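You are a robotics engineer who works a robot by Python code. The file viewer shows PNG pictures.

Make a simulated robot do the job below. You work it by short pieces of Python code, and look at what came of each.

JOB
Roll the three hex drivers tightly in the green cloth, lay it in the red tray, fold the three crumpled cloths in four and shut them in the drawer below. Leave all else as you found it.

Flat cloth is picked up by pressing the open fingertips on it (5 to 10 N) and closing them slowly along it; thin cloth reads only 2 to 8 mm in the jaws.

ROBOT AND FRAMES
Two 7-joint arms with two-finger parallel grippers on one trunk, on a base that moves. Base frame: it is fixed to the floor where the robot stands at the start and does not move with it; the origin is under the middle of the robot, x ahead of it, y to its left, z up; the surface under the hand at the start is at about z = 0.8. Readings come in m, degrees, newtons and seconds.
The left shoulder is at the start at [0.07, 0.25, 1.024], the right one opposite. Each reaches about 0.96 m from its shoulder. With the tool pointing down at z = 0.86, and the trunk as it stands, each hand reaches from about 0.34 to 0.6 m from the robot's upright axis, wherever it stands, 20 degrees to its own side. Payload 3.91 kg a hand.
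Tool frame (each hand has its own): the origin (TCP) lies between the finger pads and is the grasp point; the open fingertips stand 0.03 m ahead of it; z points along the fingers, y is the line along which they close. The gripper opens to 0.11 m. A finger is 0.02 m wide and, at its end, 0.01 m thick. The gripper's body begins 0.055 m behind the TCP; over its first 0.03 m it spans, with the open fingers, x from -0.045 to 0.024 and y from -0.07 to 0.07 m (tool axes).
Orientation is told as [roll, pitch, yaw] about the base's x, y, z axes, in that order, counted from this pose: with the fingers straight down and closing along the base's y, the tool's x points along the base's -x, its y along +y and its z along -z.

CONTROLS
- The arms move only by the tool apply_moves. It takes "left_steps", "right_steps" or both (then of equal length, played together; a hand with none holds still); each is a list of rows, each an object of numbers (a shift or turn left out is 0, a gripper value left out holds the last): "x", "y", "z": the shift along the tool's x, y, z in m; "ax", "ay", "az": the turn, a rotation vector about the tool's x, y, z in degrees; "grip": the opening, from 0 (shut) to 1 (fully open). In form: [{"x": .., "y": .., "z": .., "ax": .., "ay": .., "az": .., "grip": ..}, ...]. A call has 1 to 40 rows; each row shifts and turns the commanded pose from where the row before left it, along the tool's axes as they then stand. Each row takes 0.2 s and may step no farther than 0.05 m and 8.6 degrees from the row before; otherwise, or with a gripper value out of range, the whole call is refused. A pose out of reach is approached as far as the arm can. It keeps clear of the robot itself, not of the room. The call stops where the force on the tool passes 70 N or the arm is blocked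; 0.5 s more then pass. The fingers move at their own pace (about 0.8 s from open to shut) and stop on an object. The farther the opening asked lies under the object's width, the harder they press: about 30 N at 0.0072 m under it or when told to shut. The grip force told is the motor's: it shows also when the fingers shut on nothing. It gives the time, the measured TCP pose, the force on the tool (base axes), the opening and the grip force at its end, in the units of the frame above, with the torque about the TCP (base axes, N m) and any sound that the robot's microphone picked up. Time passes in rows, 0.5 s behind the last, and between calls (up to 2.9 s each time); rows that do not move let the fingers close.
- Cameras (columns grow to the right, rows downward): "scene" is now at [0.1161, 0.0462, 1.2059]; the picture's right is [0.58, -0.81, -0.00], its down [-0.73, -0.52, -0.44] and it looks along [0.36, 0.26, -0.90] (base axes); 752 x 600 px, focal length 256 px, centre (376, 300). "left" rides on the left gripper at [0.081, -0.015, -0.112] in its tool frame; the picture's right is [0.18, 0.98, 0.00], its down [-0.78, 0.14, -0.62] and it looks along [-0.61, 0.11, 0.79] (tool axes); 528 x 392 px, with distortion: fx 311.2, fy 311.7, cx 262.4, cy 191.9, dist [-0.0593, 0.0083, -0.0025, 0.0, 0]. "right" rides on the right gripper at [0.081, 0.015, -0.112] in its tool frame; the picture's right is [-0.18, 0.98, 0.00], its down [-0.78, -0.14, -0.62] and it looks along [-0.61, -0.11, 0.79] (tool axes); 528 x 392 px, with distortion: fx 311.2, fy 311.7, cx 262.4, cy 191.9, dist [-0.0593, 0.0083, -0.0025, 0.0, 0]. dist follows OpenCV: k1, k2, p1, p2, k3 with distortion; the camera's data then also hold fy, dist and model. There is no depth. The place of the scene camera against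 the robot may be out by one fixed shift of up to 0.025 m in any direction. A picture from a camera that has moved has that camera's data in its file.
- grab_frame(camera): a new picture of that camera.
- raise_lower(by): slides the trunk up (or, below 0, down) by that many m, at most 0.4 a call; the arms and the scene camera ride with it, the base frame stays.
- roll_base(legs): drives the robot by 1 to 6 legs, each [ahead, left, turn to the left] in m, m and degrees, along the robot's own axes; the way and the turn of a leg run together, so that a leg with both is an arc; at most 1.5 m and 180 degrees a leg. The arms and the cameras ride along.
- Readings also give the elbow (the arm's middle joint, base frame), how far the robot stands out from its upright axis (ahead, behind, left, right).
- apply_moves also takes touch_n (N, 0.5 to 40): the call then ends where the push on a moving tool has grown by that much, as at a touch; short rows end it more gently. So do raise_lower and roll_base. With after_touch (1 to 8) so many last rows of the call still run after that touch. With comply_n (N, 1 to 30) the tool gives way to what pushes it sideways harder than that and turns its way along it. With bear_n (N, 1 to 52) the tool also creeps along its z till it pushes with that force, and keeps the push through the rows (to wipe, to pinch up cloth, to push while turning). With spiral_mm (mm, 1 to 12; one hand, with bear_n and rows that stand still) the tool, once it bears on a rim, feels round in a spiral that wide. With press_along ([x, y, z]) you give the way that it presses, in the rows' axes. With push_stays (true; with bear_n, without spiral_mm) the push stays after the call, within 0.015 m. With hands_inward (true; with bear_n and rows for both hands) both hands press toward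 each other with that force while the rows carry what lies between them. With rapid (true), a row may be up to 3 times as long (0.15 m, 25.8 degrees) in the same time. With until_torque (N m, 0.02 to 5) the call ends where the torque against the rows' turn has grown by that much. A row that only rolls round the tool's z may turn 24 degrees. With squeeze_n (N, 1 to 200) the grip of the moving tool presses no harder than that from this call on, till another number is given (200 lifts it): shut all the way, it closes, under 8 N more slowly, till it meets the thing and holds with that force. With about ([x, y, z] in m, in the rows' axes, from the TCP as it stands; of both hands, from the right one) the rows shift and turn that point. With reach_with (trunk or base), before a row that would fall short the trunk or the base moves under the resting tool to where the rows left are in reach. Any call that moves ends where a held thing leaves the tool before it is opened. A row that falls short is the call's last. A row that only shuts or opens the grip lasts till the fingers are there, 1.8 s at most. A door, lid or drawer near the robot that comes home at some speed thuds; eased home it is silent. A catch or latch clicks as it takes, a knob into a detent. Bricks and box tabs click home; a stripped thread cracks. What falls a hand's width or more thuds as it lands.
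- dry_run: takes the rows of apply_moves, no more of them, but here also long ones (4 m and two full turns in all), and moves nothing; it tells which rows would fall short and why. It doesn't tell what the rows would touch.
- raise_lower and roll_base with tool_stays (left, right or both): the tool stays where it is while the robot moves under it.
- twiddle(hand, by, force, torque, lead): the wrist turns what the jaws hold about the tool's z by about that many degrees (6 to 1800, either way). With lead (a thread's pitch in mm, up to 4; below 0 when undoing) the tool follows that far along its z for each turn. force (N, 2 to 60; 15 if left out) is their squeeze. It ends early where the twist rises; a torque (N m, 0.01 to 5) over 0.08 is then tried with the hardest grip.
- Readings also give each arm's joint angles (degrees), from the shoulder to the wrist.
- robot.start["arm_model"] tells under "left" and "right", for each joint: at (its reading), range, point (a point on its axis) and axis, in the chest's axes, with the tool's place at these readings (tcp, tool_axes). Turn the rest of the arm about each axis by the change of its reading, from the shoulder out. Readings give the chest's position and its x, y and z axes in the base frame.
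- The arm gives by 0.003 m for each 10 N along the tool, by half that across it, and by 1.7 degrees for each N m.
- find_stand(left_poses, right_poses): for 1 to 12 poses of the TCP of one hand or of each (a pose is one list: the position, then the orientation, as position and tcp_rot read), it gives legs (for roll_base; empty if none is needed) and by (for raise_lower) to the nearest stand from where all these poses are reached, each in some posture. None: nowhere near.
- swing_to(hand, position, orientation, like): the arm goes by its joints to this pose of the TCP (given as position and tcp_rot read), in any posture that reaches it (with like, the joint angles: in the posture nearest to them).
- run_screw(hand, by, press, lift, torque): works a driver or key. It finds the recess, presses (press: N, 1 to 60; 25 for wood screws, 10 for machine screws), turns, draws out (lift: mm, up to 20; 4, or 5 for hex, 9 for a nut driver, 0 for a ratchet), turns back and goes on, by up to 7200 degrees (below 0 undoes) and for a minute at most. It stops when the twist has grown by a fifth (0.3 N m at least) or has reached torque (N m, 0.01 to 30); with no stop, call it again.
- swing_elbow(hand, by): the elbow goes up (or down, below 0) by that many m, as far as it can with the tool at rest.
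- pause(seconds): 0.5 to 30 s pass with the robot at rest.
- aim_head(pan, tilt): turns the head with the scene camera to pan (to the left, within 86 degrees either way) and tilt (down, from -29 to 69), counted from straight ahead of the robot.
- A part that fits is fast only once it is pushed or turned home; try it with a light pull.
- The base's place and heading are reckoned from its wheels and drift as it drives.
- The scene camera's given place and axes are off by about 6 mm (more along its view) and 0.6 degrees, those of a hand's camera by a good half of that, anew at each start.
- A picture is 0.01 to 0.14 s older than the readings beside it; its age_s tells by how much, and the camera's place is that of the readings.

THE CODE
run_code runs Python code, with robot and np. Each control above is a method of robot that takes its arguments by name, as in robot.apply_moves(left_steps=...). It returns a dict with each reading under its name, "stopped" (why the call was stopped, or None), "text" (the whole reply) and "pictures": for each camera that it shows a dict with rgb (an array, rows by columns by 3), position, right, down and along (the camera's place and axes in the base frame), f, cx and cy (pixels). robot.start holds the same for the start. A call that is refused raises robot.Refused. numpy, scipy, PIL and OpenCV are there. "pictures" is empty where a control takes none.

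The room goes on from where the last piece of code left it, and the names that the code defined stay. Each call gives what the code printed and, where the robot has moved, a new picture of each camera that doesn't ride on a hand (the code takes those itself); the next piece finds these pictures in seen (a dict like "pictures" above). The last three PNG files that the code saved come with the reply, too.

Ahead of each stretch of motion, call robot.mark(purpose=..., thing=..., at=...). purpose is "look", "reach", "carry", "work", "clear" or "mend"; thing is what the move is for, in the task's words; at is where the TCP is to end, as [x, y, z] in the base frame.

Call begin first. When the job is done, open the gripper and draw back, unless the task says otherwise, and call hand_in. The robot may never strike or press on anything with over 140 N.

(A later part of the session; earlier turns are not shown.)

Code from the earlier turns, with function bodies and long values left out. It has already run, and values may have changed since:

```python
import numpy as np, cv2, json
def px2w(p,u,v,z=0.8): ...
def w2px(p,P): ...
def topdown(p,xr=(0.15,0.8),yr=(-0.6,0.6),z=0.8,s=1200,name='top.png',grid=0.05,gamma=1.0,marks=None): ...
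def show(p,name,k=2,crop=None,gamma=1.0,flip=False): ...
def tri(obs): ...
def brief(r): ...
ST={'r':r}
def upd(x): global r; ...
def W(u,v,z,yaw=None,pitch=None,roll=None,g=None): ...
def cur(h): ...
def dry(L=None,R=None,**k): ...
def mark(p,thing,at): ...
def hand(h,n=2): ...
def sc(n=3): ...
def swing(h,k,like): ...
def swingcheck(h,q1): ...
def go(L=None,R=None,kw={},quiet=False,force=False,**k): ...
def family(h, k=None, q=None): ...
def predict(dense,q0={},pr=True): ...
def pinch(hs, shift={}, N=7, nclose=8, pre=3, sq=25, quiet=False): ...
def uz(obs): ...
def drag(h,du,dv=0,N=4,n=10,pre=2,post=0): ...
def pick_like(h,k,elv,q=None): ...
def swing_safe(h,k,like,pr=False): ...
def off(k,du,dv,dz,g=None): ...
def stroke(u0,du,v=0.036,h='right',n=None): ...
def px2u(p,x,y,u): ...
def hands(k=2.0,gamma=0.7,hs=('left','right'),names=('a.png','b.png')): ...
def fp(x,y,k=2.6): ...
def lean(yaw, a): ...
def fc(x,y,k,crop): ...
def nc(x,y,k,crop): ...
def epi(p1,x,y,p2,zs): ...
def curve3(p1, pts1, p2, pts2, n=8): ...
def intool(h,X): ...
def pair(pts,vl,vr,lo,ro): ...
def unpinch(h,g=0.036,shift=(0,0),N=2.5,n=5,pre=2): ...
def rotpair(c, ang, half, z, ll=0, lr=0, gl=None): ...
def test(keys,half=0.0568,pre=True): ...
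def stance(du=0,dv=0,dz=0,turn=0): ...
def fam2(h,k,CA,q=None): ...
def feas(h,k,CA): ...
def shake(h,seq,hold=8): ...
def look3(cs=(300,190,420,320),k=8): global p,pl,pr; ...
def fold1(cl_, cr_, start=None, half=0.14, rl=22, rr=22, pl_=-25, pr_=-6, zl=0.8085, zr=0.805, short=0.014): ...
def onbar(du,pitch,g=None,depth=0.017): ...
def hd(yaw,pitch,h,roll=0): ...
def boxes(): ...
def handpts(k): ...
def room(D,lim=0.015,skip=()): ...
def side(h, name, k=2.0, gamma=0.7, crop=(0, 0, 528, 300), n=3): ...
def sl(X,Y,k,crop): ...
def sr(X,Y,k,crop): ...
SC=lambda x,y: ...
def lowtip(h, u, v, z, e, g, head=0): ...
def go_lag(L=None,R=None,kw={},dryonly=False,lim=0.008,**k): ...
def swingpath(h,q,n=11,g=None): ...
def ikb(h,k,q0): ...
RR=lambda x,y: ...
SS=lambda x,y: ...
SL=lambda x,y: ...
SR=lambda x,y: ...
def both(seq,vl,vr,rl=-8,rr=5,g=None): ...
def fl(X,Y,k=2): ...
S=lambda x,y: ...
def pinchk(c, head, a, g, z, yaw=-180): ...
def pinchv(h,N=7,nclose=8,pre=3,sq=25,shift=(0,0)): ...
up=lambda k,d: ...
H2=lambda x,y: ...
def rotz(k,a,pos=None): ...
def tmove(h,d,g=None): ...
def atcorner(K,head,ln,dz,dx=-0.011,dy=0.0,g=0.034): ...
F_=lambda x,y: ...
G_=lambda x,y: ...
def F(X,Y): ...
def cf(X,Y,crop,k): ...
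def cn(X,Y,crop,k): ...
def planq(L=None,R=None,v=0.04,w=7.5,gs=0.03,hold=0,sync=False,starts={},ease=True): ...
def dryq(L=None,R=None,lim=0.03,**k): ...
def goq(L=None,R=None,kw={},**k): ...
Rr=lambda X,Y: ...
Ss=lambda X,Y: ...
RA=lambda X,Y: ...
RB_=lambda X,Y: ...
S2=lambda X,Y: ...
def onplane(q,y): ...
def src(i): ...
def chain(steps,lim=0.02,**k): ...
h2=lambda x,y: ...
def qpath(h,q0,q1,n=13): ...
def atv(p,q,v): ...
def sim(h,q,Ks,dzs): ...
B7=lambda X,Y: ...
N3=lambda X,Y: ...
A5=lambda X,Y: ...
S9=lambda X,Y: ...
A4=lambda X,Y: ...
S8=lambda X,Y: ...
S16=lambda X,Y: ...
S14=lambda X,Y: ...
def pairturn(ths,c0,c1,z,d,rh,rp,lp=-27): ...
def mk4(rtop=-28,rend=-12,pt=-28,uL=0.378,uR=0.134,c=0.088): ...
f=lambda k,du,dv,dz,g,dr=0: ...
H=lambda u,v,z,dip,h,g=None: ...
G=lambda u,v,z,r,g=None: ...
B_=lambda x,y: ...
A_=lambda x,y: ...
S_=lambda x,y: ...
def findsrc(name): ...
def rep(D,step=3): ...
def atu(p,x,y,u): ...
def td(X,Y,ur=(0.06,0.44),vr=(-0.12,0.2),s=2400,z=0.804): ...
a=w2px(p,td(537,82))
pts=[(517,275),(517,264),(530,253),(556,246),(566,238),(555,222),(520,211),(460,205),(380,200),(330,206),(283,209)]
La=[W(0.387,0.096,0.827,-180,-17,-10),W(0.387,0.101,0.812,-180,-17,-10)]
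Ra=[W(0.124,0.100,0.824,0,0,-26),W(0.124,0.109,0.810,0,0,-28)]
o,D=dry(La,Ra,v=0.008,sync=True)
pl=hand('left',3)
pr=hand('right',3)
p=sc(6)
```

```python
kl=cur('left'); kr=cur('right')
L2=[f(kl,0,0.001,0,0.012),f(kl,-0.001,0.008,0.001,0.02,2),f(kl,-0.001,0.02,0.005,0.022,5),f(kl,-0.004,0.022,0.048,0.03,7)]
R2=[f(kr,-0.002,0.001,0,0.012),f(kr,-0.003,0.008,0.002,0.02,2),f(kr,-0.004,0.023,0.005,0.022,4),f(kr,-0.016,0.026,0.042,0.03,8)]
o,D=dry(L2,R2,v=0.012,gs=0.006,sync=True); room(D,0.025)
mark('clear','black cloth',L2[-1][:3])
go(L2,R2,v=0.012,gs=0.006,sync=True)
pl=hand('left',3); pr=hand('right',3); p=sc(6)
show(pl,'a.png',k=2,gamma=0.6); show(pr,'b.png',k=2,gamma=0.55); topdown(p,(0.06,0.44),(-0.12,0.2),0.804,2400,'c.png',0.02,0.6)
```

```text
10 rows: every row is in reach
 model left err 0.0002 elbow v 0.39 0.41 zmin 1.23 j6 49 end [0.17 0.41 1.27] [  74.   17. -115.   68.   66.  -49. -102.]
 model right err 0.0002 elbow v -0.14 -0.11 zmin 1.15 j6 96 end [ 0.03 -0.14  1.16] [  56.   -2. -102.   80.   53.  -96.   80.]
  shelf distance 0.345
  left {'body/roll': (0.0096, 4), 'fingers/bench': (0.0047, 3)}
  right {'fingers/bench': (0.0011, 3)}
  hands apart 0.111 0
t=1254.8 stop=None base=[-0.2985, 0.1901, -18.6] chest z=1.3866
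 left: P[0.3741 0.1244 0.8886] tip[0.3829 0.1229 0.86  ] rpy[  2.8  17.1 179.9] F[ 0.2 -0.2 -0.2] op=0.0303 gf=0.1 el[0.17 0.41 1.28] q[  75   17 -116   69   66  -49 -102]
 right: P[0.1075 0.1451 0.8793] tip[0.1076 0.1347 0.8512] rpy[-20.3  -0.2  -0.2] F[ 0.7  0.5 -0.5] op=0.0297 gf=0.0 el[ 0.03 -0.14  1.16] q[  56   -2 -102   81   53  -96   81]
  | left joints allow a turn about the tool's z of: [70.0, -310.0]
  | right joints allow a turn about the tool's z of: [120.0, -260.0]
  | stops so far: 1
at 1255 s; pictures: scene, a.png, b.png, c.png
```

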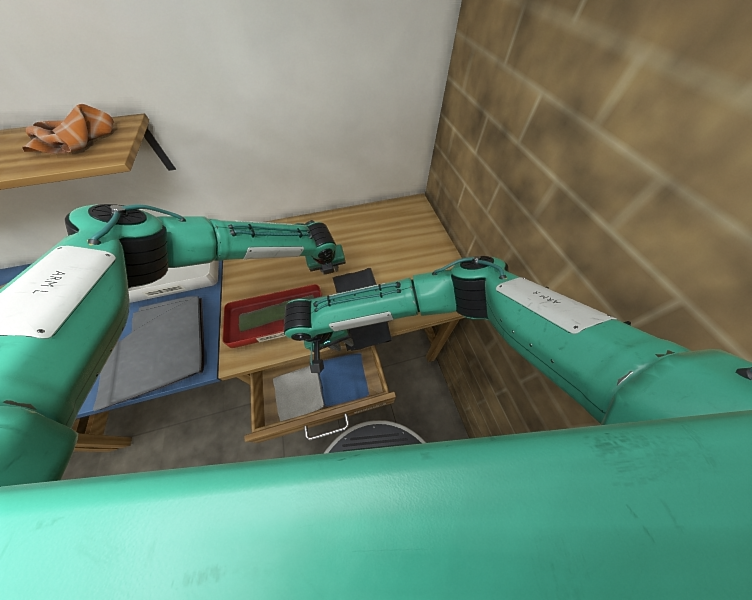

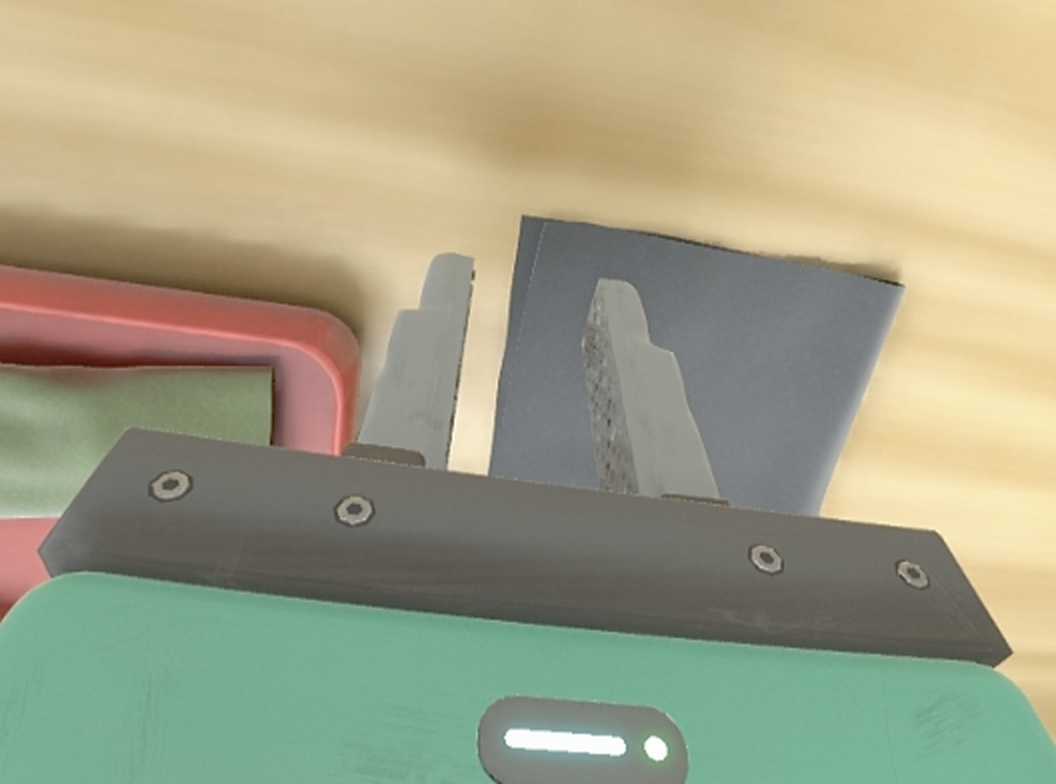

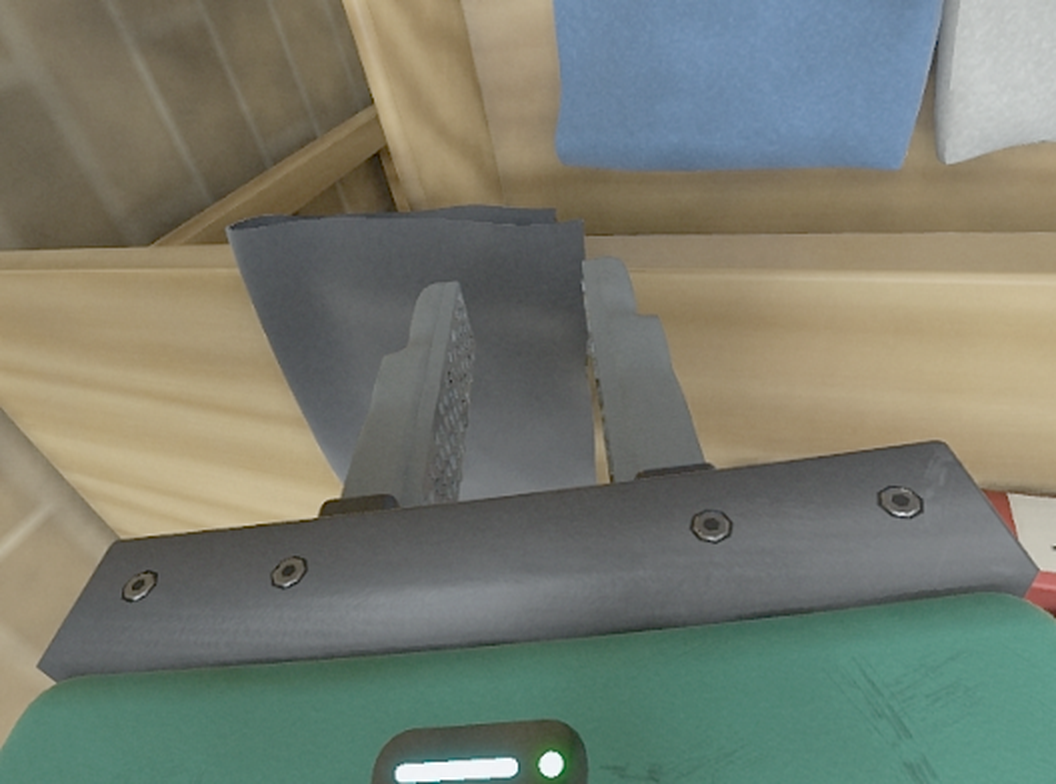

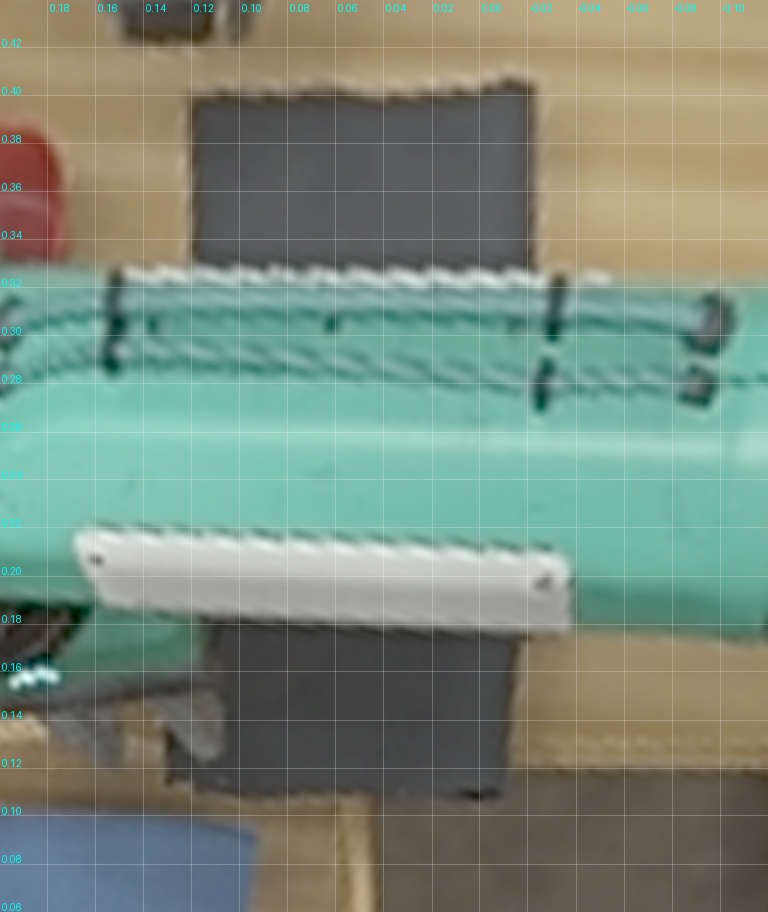

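```python
for q,el in family('right'): print(q.round(),el.round(3))
kr=np.array([0.058,0.002,0.828,*hd(90,-63,3),0.054])
print('target family')
for q,el in family('right',kr,[-26,13,-30,107,-51,-23,-35]): 
    Ks,els=qpath('right',ST['r']['right_joint angles'],q)
    print(q.round(),el.round(3),'path el v',els[:,1].min().round(3),'tip z',Ks[:,2].min().round(3),'u',Ks[:,0].min().round(3),Ks[:,0].max().round(3),'v',Ks[:,1].min().round(3),Ks[:,1].max().round(3))
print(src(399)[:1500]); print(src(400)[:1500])
```

```text
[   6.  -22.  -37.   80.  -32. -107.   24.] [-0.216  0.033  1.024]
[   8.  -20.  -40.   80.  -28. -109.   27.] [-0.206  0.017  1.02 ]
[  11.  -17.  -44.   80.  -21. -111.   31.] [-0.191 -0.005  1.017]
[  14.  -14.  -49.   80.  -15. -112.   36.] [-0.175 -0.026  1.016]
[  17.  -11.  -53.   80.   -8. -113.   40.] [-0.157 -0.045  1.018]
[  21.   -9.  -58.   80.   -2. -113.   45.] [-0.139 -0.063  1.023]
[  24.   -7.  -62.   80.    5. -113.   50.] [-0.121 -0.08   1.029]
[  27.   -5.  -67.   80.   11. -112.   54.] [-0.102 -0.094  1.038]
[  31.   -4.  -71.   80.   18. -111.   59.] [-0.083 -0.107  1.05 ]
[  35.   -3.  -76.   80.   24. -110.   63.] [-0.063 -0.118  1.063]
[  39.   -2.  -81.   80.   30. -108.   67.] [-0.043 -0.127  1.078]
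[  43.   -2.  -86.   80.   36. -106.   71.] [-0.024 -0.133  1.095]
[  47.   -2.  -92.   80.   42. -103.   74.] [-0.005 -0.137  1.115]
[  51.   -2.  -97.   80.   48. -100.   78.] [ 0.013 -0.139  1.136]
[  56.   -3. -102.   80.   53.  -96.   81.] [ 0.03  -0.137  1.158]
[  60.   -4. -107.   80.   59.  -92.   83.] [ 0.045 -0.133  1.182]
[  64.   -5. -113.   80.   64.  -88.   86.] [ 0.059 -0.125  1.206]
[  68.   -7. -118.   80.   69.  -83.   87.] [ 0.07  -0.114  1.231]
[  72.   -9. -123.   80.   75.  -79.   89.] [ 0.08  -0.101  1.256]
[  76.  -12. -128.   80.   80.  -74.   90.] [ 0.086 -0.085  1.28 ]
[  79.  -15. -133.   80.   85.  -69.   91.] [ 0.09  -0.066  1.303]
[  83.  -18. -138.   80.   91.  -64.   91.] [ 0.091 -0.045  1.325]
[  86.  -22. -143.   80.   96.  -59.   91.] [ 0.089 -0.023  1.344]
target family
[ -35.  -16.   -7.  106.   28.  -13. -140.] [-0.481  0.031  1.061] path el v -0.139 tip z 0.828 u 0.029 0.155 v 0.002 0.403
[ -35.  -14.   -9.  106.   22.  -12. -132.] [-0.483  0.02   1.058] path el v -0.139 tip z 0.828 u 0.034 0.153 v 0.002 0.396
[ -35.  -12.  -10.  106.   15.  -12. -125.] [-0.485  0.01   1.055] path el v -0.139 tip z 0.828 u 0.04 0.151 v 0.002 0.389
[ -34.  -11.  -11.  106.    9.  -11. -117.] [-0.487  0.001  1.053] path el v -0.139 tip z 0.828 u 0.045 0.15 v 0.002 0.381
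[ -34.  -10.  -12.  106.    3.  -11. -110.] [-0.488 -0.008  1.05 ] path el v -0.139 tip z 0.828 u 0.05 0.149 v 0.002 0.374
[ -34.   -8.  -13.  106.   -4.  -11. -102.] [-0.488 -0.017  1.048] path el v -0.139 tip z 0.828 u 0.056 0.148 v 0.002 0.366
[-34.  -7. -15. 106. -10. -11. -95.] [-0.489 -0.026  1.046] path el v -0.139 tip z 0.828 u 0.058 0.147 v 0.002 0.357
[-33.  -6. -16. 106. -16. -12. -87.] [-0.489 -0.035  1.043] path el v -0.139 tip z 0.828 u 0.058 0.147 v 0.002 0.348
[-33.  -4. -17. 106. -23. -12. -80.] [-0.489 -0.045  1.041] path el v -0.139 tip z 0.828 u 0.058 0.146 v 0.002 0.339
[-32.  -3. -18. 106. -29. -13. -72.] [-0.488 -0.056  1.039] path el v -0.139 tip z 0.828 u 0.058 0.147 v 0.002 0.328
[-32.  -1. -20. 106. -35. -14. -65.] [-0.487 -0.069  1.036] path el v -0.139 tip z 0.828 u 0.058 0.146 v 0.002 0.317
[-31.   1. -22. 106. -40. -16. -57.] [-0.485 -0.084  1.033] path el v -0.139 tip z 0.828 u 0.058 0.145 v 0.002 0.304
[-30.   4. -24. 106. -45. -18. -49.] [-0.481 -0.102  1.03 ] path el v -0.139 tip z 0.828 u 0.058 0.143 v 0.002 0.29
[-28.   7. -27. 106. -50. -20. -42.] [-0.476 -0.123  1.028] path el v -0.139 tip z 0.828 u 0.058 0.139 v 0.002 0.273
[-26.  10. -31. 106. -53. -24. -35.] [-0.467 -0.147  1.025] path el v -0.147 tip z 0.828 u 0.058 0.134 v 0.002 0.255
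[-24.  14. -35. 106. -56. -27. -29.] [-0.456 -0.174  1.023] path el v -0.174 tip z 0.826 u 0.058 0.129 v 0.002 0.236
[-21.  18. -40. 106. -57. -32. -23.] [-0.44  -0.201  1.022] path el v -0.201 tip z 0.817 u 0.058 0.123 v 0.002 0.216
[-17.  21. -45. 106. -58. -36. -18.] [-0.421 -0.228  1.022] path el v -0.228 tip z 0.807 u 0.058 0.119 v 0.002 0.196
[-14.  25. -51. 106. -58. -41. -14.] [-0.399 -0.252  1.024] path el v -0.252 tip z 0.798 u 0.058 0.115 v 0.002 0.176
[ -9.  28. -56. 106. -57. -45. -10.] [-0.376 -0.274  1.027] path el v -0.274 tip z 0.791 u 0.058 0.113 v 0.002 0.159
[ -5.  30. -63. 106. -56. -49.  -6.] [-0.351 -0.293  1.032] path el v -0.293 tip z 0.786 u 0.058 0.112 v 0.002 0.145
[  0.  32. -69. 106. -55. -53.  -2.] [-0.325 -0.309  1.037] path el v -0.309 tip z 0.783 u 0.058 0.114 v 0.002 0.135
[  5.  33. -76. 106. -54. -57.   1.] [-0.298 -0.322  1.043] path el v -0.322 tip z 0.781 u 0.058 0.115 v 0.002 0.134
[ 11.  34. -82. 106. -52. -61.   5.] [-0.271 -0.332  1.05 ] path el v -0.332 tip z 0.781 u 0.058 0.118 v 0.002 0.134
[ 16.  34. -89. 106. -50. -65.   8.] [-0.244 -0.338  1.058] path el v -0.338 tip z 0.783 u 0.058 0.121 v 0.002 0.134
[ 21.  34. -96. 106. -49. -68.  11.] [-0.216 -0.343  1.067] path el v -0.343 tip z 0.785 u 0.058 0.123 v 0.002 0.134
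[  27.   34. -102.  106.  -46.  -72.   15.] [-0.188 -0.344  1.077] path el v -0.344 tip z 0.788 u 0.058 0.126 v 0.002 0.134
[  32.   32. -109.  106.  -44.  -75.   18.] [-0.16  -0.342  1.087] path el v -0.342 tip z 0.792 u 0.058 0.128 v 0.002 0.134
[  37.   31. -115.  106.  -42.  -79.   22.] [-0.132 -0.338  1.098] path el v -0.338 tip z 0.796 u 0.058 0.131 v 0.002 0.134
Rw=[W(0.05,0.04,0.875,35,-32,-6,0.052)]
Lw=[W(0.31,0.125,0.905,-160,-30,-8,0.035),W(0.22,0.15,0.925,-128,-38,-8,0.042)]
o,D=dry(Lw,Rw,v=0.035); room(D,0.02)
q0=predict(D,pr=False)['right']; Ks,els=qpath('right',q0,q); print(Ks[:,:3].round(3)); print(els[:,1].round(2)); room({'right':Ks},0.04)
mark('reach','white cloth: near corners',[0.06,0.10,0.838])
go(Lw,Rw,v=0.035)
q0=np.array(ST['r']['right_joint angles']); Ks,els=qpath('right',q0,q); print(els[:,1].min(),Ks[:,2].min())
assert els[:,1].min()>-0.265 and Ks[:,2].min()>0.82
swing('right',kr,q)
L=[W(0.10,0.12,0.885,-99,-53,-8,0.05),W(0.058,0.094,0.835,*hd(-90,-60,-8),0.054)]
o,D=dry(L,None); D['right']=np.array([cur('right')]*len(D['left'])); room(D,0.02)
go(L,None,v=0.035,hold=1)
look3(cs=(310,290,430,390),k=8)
at 1255 s; pictures: none, as the robot has not moved
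```

```python
mark('reach','black cloth: near corners',[0.058,0.002,0.828])
x=upd(robot.swing_elbow(hand='right',by=-0.135)); brief(x)
qT=[a for a in family('right',kr,[-26,13,-30,107,-51,-23,-35]) if abs(a[1][1]+0.15)<0.013][0][0]; print(qT.round())
Rw=[W(0.05,0.06,0.875,35,-32,-6,0.052)]
Lw=[W(0.31,0.135,0.905,-160,-30,-6,0.035),W(0.22,0.165,0.93,-128,-38,-8,0.042)]
o,D=dry(Lw,Rw,v=0.035); room(D,0.02)
q0=predict(D,pr=False)['right']; Ks,els=qpath('right',q0,qT); print(Ks[:,:3].round(3)); print(els[:,1].round(2)); room({'right':Ks,'left':np.array([D['left'][-1]]*len(Ks))},0.04)
```

```text
t=1256.5 stop=None base=[-0.2985, 0.1901, -18.6] chest z=1.3864
 left: P[0.3745 0.1246 0.8881] tip[0.3832 0.1231 0.8594] rpy[  2.8  17.  179.9] F[ 0.2 -0.4 -0.2] op=0.0303 gf=0.1 el[0.17 0.41 1.27] q[  75   17 -116   69   66  -49 -102]
 right: P[0.1079 0.1451 0.8791] tip[0.108  0.1348 0.8509] rpy[-20.1  -0.2  -0.3] F[ 0.5  0.2 -0.2] op=0.0297 gf=0.0 el[-0.13 -0.08  1.03] q[  23   -7  -62   81    4 -113   49]
  | stops so far: 1
[-26.  10. -31. 106. -53. -24. -35.]
10 rows: every row is in reach
 model left err 0.0002 elbow v 0.41 0.54 zmin 1.23 j6 73 end [0.12 0.54 1.23] [  63.   36. -107.  115.   14.  -73.  -19.]
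 model right err 0.0 elbow v -0.27 -0.08 zmin 1.02 j6 113 end [-0.19 -0.27  1.03] [ 21.  21. -79. 115.  -8. -92.  36.]
 GUARD ['right elbow at wall']
  shelf distance 0.344
  left {}
  right {}
  hands apart 0.064 5
[[0.05  0.06  0.875]
 [0.062 0.074 0.876]
 [0.073 0.083 0.877]
 [0.084 0.088 0.879]
 [0.092 0.089 0.88 ]
 [0.099 0.085 0.879]
 [0.104 0.078 0.877]
 [0.105 0.069 0.873]
 [0.103 0.057 0.868]
 [0.098 0.044 0.861]
 [0.089 0.03  0.851]
 [0.075 0.016 0.84 ]
 [0.058 0.002 0.828]]
[-0.27 -0.26 -0.25 -0.24 -0.23 -0.22 -0.21 -0.2  -0.19 -0.18 -0.17 -0.16
 -0.15]
  right {'body/drawer front': (0.0312, 12), 'body/drawer right': (0.0392, 12)}
  left {}
  hands apart 0.073 3
at 1257 s; pictures: scene
```

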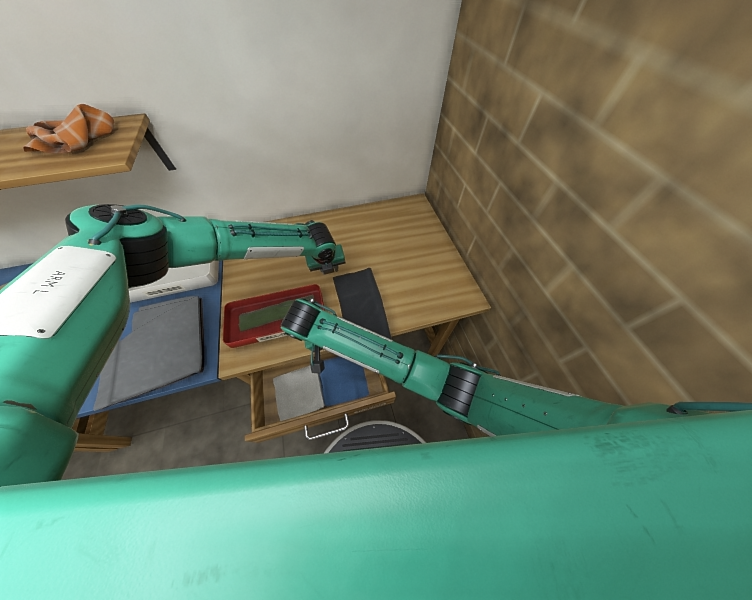

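```python
q0=np.array(ST['r']['right_joint angles']); Ks,els=qpath('right',q0,qT); print(Ks[:,:6].round(3)); print(els[:,1].round(2)); room({'right':Ks,'left':np.array([cur('left')]*len(Ks))},0.05)
for Rw in ([W(0.07,0.10,0.872,15,-18,-12,0.05)],[W(0.07,0.085,0.872,10,-24,-8,0.05)]):
    Lw=[W(0.34,0.135,0.895,-170,-26,-4,0.035),W(0.29,0.165,0.925,-148,-33,-7,0.04)]
    o,D=dry(Lw,Rw,v=0.035); room(D,0.02)
    q0=predict(D,pr=False)['right']; Ks,els=qpath('right',q0,qT); print(Ks[::2,:3].round(3)); print(els[:,1].round(2)); room({'right':Ks,'left':np.array([D['left'][-1]]*len(Ks))},0.04)
```

```text
[[  0.106   0.134   0.853  -0.348  -0.403 -20.089]
 [  0.111   0.134   0.833   5.221  -5.232 -15.728]
 [  0.116   0.13    0.817  10.654 -10.325 -12.185]
 [  0.12    0.122   0.804  16.153 -15.667  -9.457]
 [  0.123   0.112   0.795  21.917 -21.212  -7.481]
 [  0.124   0.099   0.79   28.137 -26.889  -6.14 ]
 [  0.123   0.084   0.788  34.973 -32.62   -5.262]
 [  0.12    0.067   0.789  42.541 -38.326  -4.634]
 [  0.113   0.051   0.793  50.899 -43.92   -4.019]
 [  0.104   0.035   0.799  60.043 -49.308  -3.179]
 [  0.092   0.021   0.807  69.909 -54.372  -1.895]
 [  0.076   0.01    0.817  80.391 -58.977   0.015]
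 [  0.058   0.002   0.828  91.363 -62.967   2.673]]
[-0.08 -0.09 -0.09 -0.1  -0.1  -0.11 -0.11 -0.12 -0.12 -0.13 -0.14 -0.14
 -0.15]
  right {'body/drawer front': (0.0243, 10), 'body/drawer right': (0.0337, 9), 'fingers/drawer front': (0.0465, 12), 'fingers/drawer right': (0.0075, 9), 'fingers/bench': (-0.0033, 6)}
  left {'fingers/tray': (0.0345, 0)}
  hands apart 0.127 0
7 rows: every row is in reach
 model left err 0.0002 elbow v 0.41 0.52 zmin 1.27 j6 61 end [0.15 0.52 1.28] [  72.   34. -112.  104.   28.  -61.  -43.]
 model right err 0.0002 elbow v -0.18 -0.08 zmin 1.01 j6 113 end [-0.17 -0.18  1.01] [  19.    8.  -70.  104.   -1. -105.   45.]
  shelf distance 0.343
  left {}
  right {}
  hands apart 0.065 5
[[0.07  0.1   0.872]
 [0.09  0.107 0.859]
 [0.105 0.098 0.85 ]
 [0.113 0.077 0.844]
 [0.108 0.051 0.84 ]
 [0.09  0.024 0.835]
 [0.058 0.002 0.828]]
[-0.18 -0.17 -0.17 -0.17 -0.17 -0.16 -0.16 -0.16 -0.16 -0.15 -0.15 -0.15
 -0.15]
  right {'body/drawer front': (0.0312, 12), 'body/drawer right': (0.0392, 12)}
  left {}
  hands apart 0.076 0
7 rows: every row is in reach
 model left err 0.0002 elbow v 0.41 0.52 zmin 1.27 j6 61 end [0.15 0.52 1.28] [  72.   34. -112.  104.   28.  -61.  -43.]
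 model right err 0.0 elbow v -0.2 -0.08 zmin 1.01 j6 113 end [-0.19 -0.2   1.01] [ 17.  13. -69. 109.  -5. -98.  50.]
  shelf distance 0.343
  left {}
  right {}
  hands apart 0.082 4
[[0.07  0.085 0.872]
 [0.09  0.091 0.865]
 [0.104 0.084 0.86 ]
 [0.11  0.067 0.855]
 [0.105 0.044 0.849]
 [0.088 0.022 0.84 ]
 [0.058 0.002 0.828]]
[-0.2  -0.2  -0.19 -0.19 -0.18 -0.18 -0.18 -0.17 -0.17 -0.16 -0.16 -0.15
 -0.15]
  right {'body/drawer front': (0.0312, 12), 'body/drawer right': (0.0392, 12)}
  left {}
  hands apart 0.104 0
at 1257 s; pictures: scene
```

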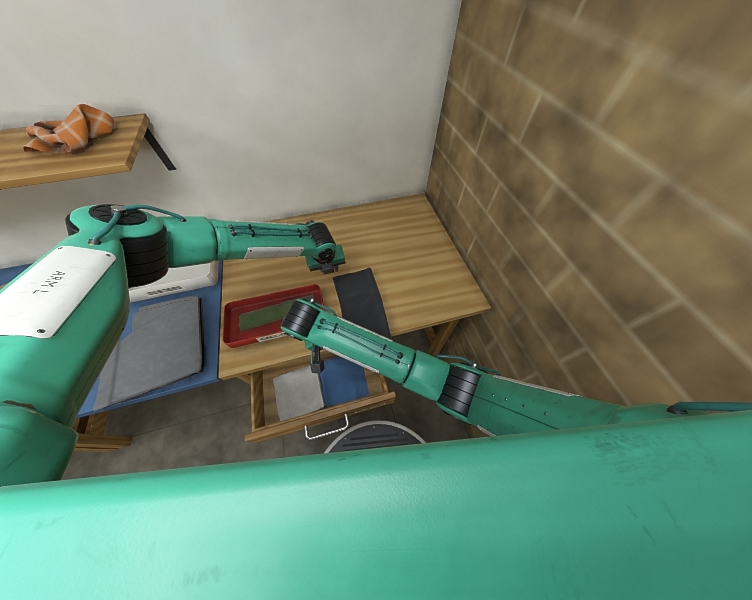

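```python
mark('reach','black cloth: near corners',[0.058,0.002,0.828])
go(Lw,Rw,v=0.035)
q0=np.array(ST['r']['right_joint angles']); Ks,els=qpath('right',q0,qT); print(els[:,1].min(),Ks[:,2].min(),Ks[:,0].max()); room({'right':Ks,'left':np.array([cur('left')]*len(Ks))},0.03)
assert els[:,1].min()>-0.235 and Ks[:,2].min()>0.82
swing('right',kr,qT)
L=[W(0.20,0.165,0.925,-122,-41,-8,0.045),W(0.10,0.14,0.885,-99,-53,-8,0.05),W(0.058,0.113,0.835,*hd(-90,-60,-10),0.054)]
o,D=dry(L,None); D['right']=np.array([cur('right')]*len(D['left'])); room(D,0.02)
```

```text
t=1258.4 stop=None base=[-0.2984, 0.1901, -18.6] chest z=1.3862
 left: P[0.2733 0.1696 0.9498] tip[0.2896 0.166  0.9248] rpy[  24.2   24.2 -144.9] F[ 0.5 -0.4  0.2] op=0.0384 gf=0.1 el[0.14 0.52 1.27] q[  72   34 -111  105   28  -62  -44]
 right: P[0.0579 0.0891 0.8995] tip[0.07   0.0848 0.8724] rpy[-12.5 -22.2  10.9] F[ 0.8 -0.7 -0.4] op=0.0486 gf=0.1 el[-0.2  -0.2   1.01] q[ 16  13 -69 109  -5 -98  49]
  | left joints allow a turn about the tool's z of: [160.0, -300.0]
  | right joints allow a turn about the tool's z of: [120.0, -300.0]
  | stops so far: 1
-0.2044240910954687 0.8280722855470355 0.10939042940589944
  right {}
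  left {}
  hands apart 0.106 0
t=1260.7 stop=None base=[-0.2985, 0.1901, -18.6] chest z=1.3859
 left: P[0.2733 0.1689 0.9499] tip[0.2895 0.1653 0.9249] rpy[  24.1   24.2 -145. ] F[ 0.4 -0.2 -0.1] op=0.0384 gf=0.0 el[0.14 0.52 1.27] q[  72   34 -111  104   28  -62  -44]
 right: P[0.0311 0.     0.8411] tip[0.0578 0.0014 0.8275] rpy[-63.1   0.2  93.1] F[ 0.8 -1.3 -0.7] op=0.0486 gf=0.0 el[-0.47 -0.15  1.02] q[-26  10 -30 106 -54 -23 -35]
  | stops so far: 1
11 rows: every row is in reach
 model left err 0.0 elbow v 0.47 0.54 zmin 1.07 j6 94 end [0.01 0.47 1.07] [  33.   21. -111.  104.  -33.  -94.   21.]
  shelf distance 0.365
  left {}
  right {}
  hands apart 0.032 11
at 1261 s; pictures: scene
```

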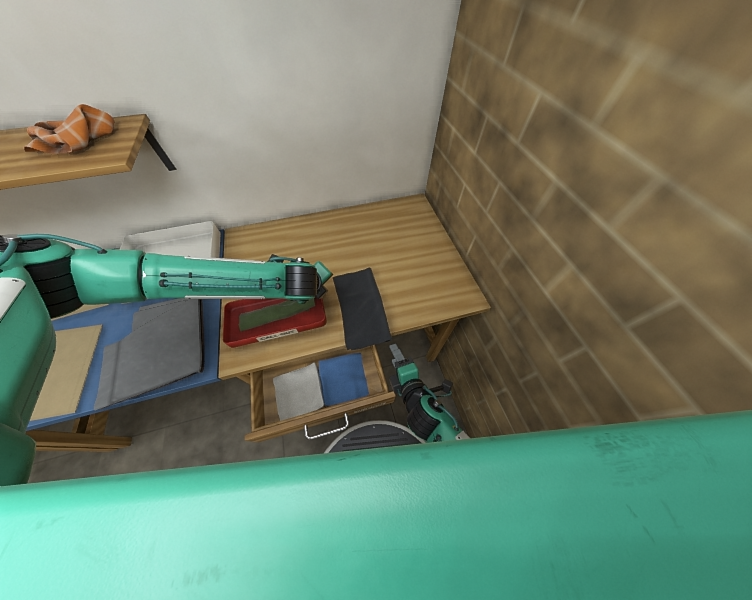

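```python
p0=sc(6)
mark('reach','black cloth: near corners',[0.058,0.113,0.835])
go(L,None,v=0.035,hold=1)
pl=hand('left',4); pr=hand('right',4); p=sc(6)
show(pl,'a.png',k=2,gamma=0.55,flip=True,crop=(0,0,528,280)); show(pr,'b.png',k=2,gamma=0.5,flip=True,crop=(0,0,528,280)); topdown(p0,(0.06,0.44),(-0.12,0.2),0.804,2400,'c.png',0.02,0.6)
```

```text
t=1263.8 stop=None base=[-0.2985, 0.1901, -18.6] chest z=1.3867
 left: P[0.0327 0.1165 0.8491] tip[0.0583 0.1119 0.8341] rpy[ 60.   -0.2 -99.9] F[ 0.3 -0.1  0.2] op=0.0546 gf=0.0 el[0.01 0.47 1.06] q[  33   21 -111  104  -33  -94   22]
 right: P[ 0.0311 -0.0002  0.8414] tip[0.0579 0.0012 0.8278] rpy[-63.1   0.   93. ] F[ 1.  -1.8 -0.7] op=0.0486 gf=0.1 el[-0.47 -0.15  1.02] q[-26  10 -30 106 -53 -23 -35]
  | left joints allow a turn about the tool's z of: [230.0, -200.0]
  | stops so far: 1
at 1264 s; pictures: scene, a.png, b.png, c.png
```

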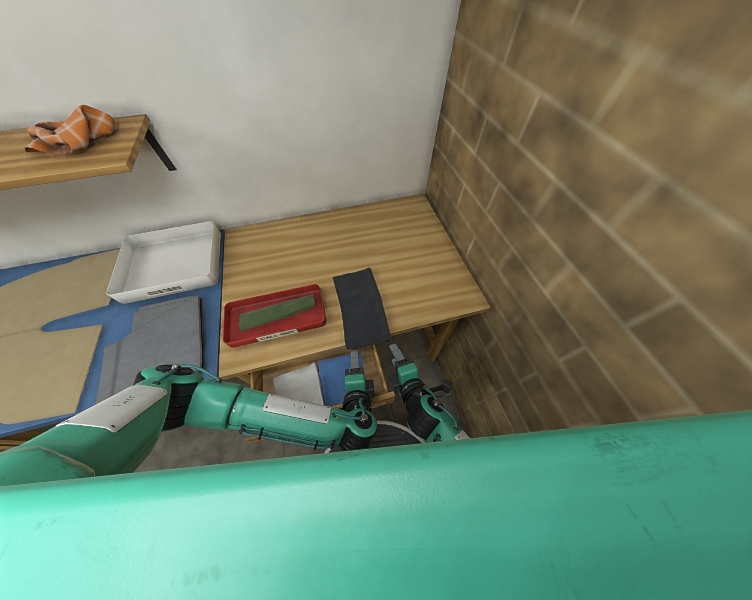

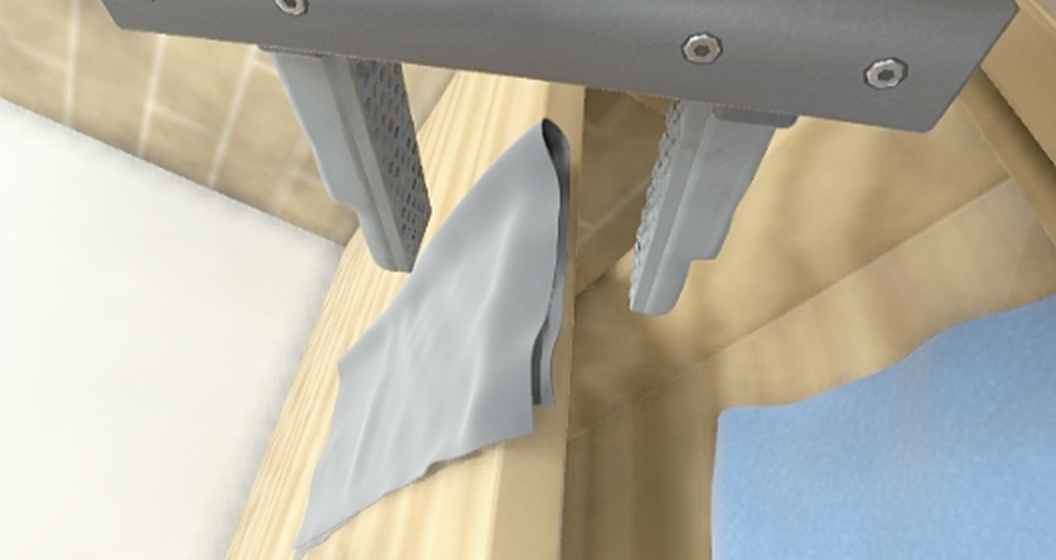

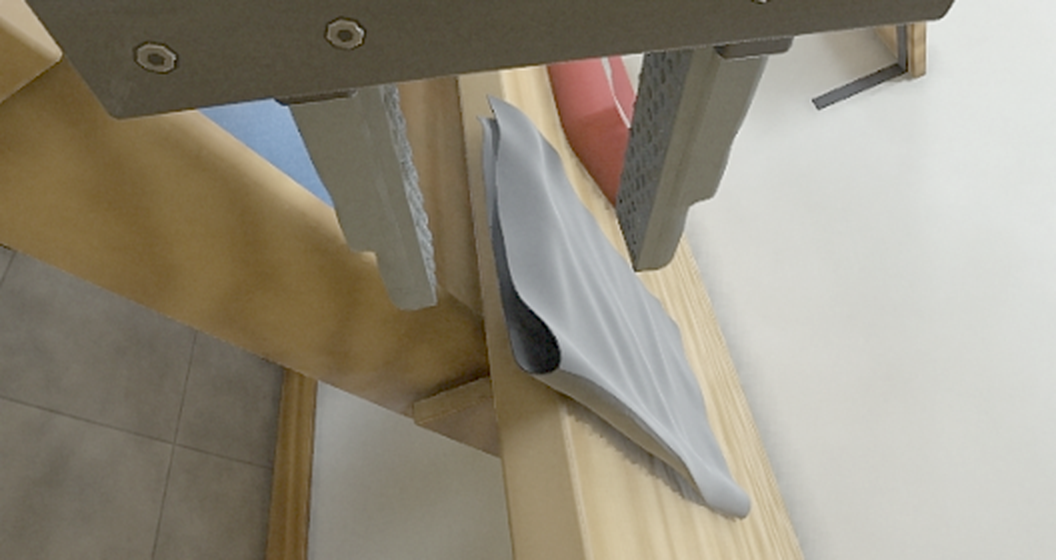

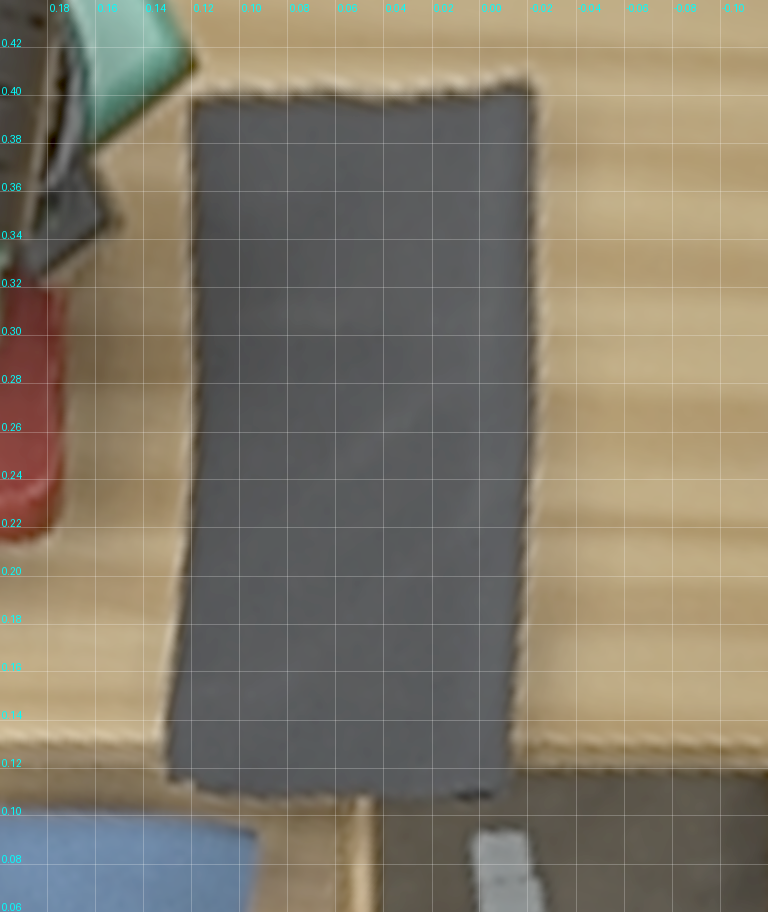

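```python
for nm,a,b in [('upper corner',(532,432),(489,96)),('lower corner',(553,403),(478,116)),('tube',(546,119),(545,372))]:
    X,res=tri([(pl,*fl(*a)),(pr,*fl(*b))]); print(nm,X.round(4),np.round(res,1))
print('upper corner',tri([(pl,*fl(532,432)),(p0,*w2px(p0,td(167,778)))]))
print('lower corner',tri([(pl,*fl(553,403)),(p0,*w2px(p0,td(197,790)))]))
print('tube',tri([(pr,*fl(545,372)),(p0,*w2px(p0,td(500,795)))]))
for xy in [(515,355),(560,350),(520,290),(503,280)]: print(xy,atu(pr,*fl(*xy),0.108).round(4))
for xy in [(550,320),(568,250),(535,360),(552,370)]: print(xy,atu(pl,*fl(*xy),0.110).round(4))
```

```text
upper corner [0.1079 0.1306 0.8017] [[ 0.4  0.1]
 [ 0.3 -0. ]]
lower corner [0.1064 0.1197 0.7956] [[0. 0.]
 [0. 0.]]
tube [ 0.1001 -0.009   0.8109] [[-2.5 -0.5]
 [-3.6  0.5]]
upper corner (array([0.11689348, 0.12855225, 0.79764   ]), [array([ 1.9, -3.2]), array([0.7, 0.3])])
lower corner (array([0.11467   , 0.11659196, 0.79151389]), [array([ 1.3, -2. ]), array([0.5, 0.2])])
tube (array([ 0.10698156, -0.00677831,  0.80639041]), [array([-1.3, -1.6]), array([-0.3,  0.3])])
(515, 355) [0.108  0.0043 0.7956]
(560, 350) [0.108  0.0004 0.8118]
(520, 290) [0.108  0.0273 0.8013]
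(503, 280) [0.108  0.0339 0.7953]
(550, 320) [0.11   0.087  0.7971]
(568, 250) [0.11   0.0513 0.7915]
(535, 360) [0.11   0.1049 0.8017]
(552, 370) [0.11   0.1061 0.7947]
at 1264 s; pictures: none, as the robot has not moved
```

```python
vl,vr=0.101,0.017
L=[lowtip('left',0.068,vl+0.010,0.792,29,0.055,-11),lowtip('left',0.088,vl+0.007,0.780,27,0.056,-13),lowtip('left',0.122,vl,0.780,26,0.056,-14)]
R=[lowtip('right',0.072,vr-0.008,0.790,26,0.054,5),lowtip('right',0.092,vr-0.004,0.782,24,0.056,7),lowtip('right',0.123,vr,0.782,23,0.056,8)]
o,D=go_lag(L,R,v=0.012,gs=0.012,sync=True,dryonly=True,lim=0.025)
```

```text
12 every row is in reach
 model left err 0.0001 elbow v 0.46 0.47 zmin 1.07 j6 94 end [0.03 0.46 1.08] [  37.   21. -111.   93.  -34.  -82.   26.]
 model right err 0.0002 elbow v -0.15 -0.14 zmin 1.0 j6 24 end [-0.4  -0.14  1.  ] [-15.   8. -31.  94. -53. -16. -34.]
  shelf distance 0.494
  left {'body/drawer front': (0.0123, 5), 'fingers/bench': (0.0066, 9)}
  right {'body/drawer front': (0.0122, 5), 'body/drawer right': (0.0115, 8), 'fingers/drawer right': (0.017, 9), 'fingers/bench': (0.0066, 9)}
  hands apart 0.01 9
at 1264 s; pictures: scene
```

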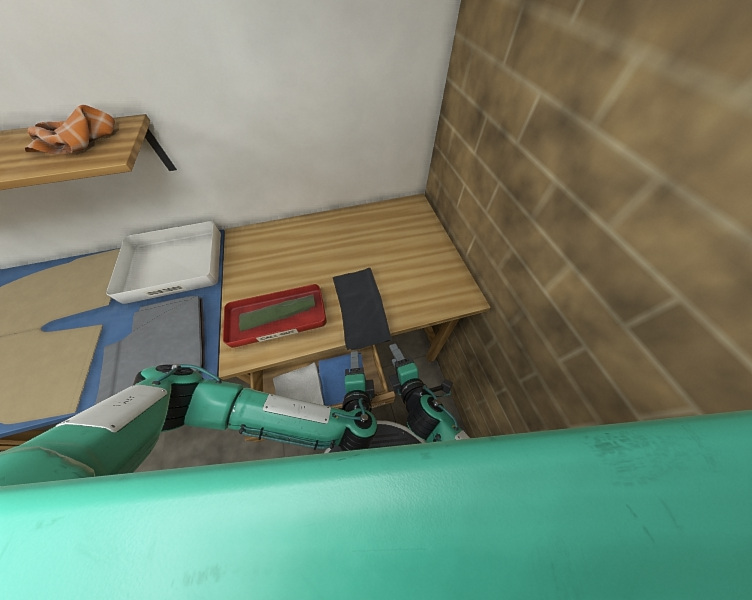

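```python
vl,vr=0.103,0.013
L=[lowtip('left',0.068,vl+0.009,0.792,29,0.055,-11),lowtip('left',0.088,vl+0.006,0.780,27,0.056,-13),lowtip('left',0.122,vl,0.780,26,0.056,-14)]
R=[lowtip('right',0.072,vr-0.007,0.790,26,0.054,5),lowtip('right',0.092,vr-0.004,0.782,24,0.056,7),lowtip('right',0.123,vr,0.782,23,0.056,8)]
mark('reach','black cloth: near corners',[0.134,0.10,0.805])
go_lag(L,R,v=0.012,gs=0.012,sync=True,lim=0.02)
pl=hand('left',4); pr=hand('right',4); p=sc(4)
show(pl,'a.png',k=2,gamma=0.55,flip=True,crop=(0,0,528,280)); show(pr,'b.png',k=2,gamma=0.5,flip=True,crop=(0,0,528,280)); show(p,'c.png',k=8,crop=(310,290,430,390),gamma=0.6)
```

```text
12 every row is in reach
 model left err 0.0001 elbow v 0.46 0.47 zmin 1.07 j6 94 end [0.03 0.46 1.08] [  37.   21. -111.   93.  -34.  -82.   26.]
 model right err 0.0002 elbow v -0.15 -0.14 zmin 1.0 j6 24 end [-0.4  -0.15  1.  ] [-15.   8. -31.  94. -53. -16. -34.]
  shelf distance 0.494
  left {'body/drawer front': (0.0123, 5), 'fingers/bench': (0.0066, 9)}
  right {'body/drawer front': (0.0122, 5), 'body/drawer right': (0.0115, 8), 'fingers/bench': (0.0066, 9)}
  hands apart 0.015 9
t=1266.9 stop=None base=[-0.2985, 0.1901, -18.6] chest z=1.3868
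 left: P[0.1085 0.1066 0.8186] tip[0.1347 0.1001 0.8054] rpy[  64.    -0.2 -103.7] F[ 0.1 -0.3  0.2] op=0.0546 gf=0.0 el[0.03 0.46 1.08] q[  37   21 -111   94  -34  -82   25]
 right: P[0.1057 0.0111 0.8201] tip[0.133  0.0149 0.8082] rpy[-66.7  -0.2  97.8] F[ 0.5 -1.6 -0.6] op=0.0546 gf=0.0 el[-0.4  -0.15  1.  ] q[-16   8 -31  94 -52 -17 -34]
  | left joints allow a turn about the tool's z of: [220.0, -200.0]
  | right joints allow a turn about the tool's z of: [170.0, -220.0]
  | stops so far: 1
at 1267 s; pictures: scene, a.png, b.png, c.png
```

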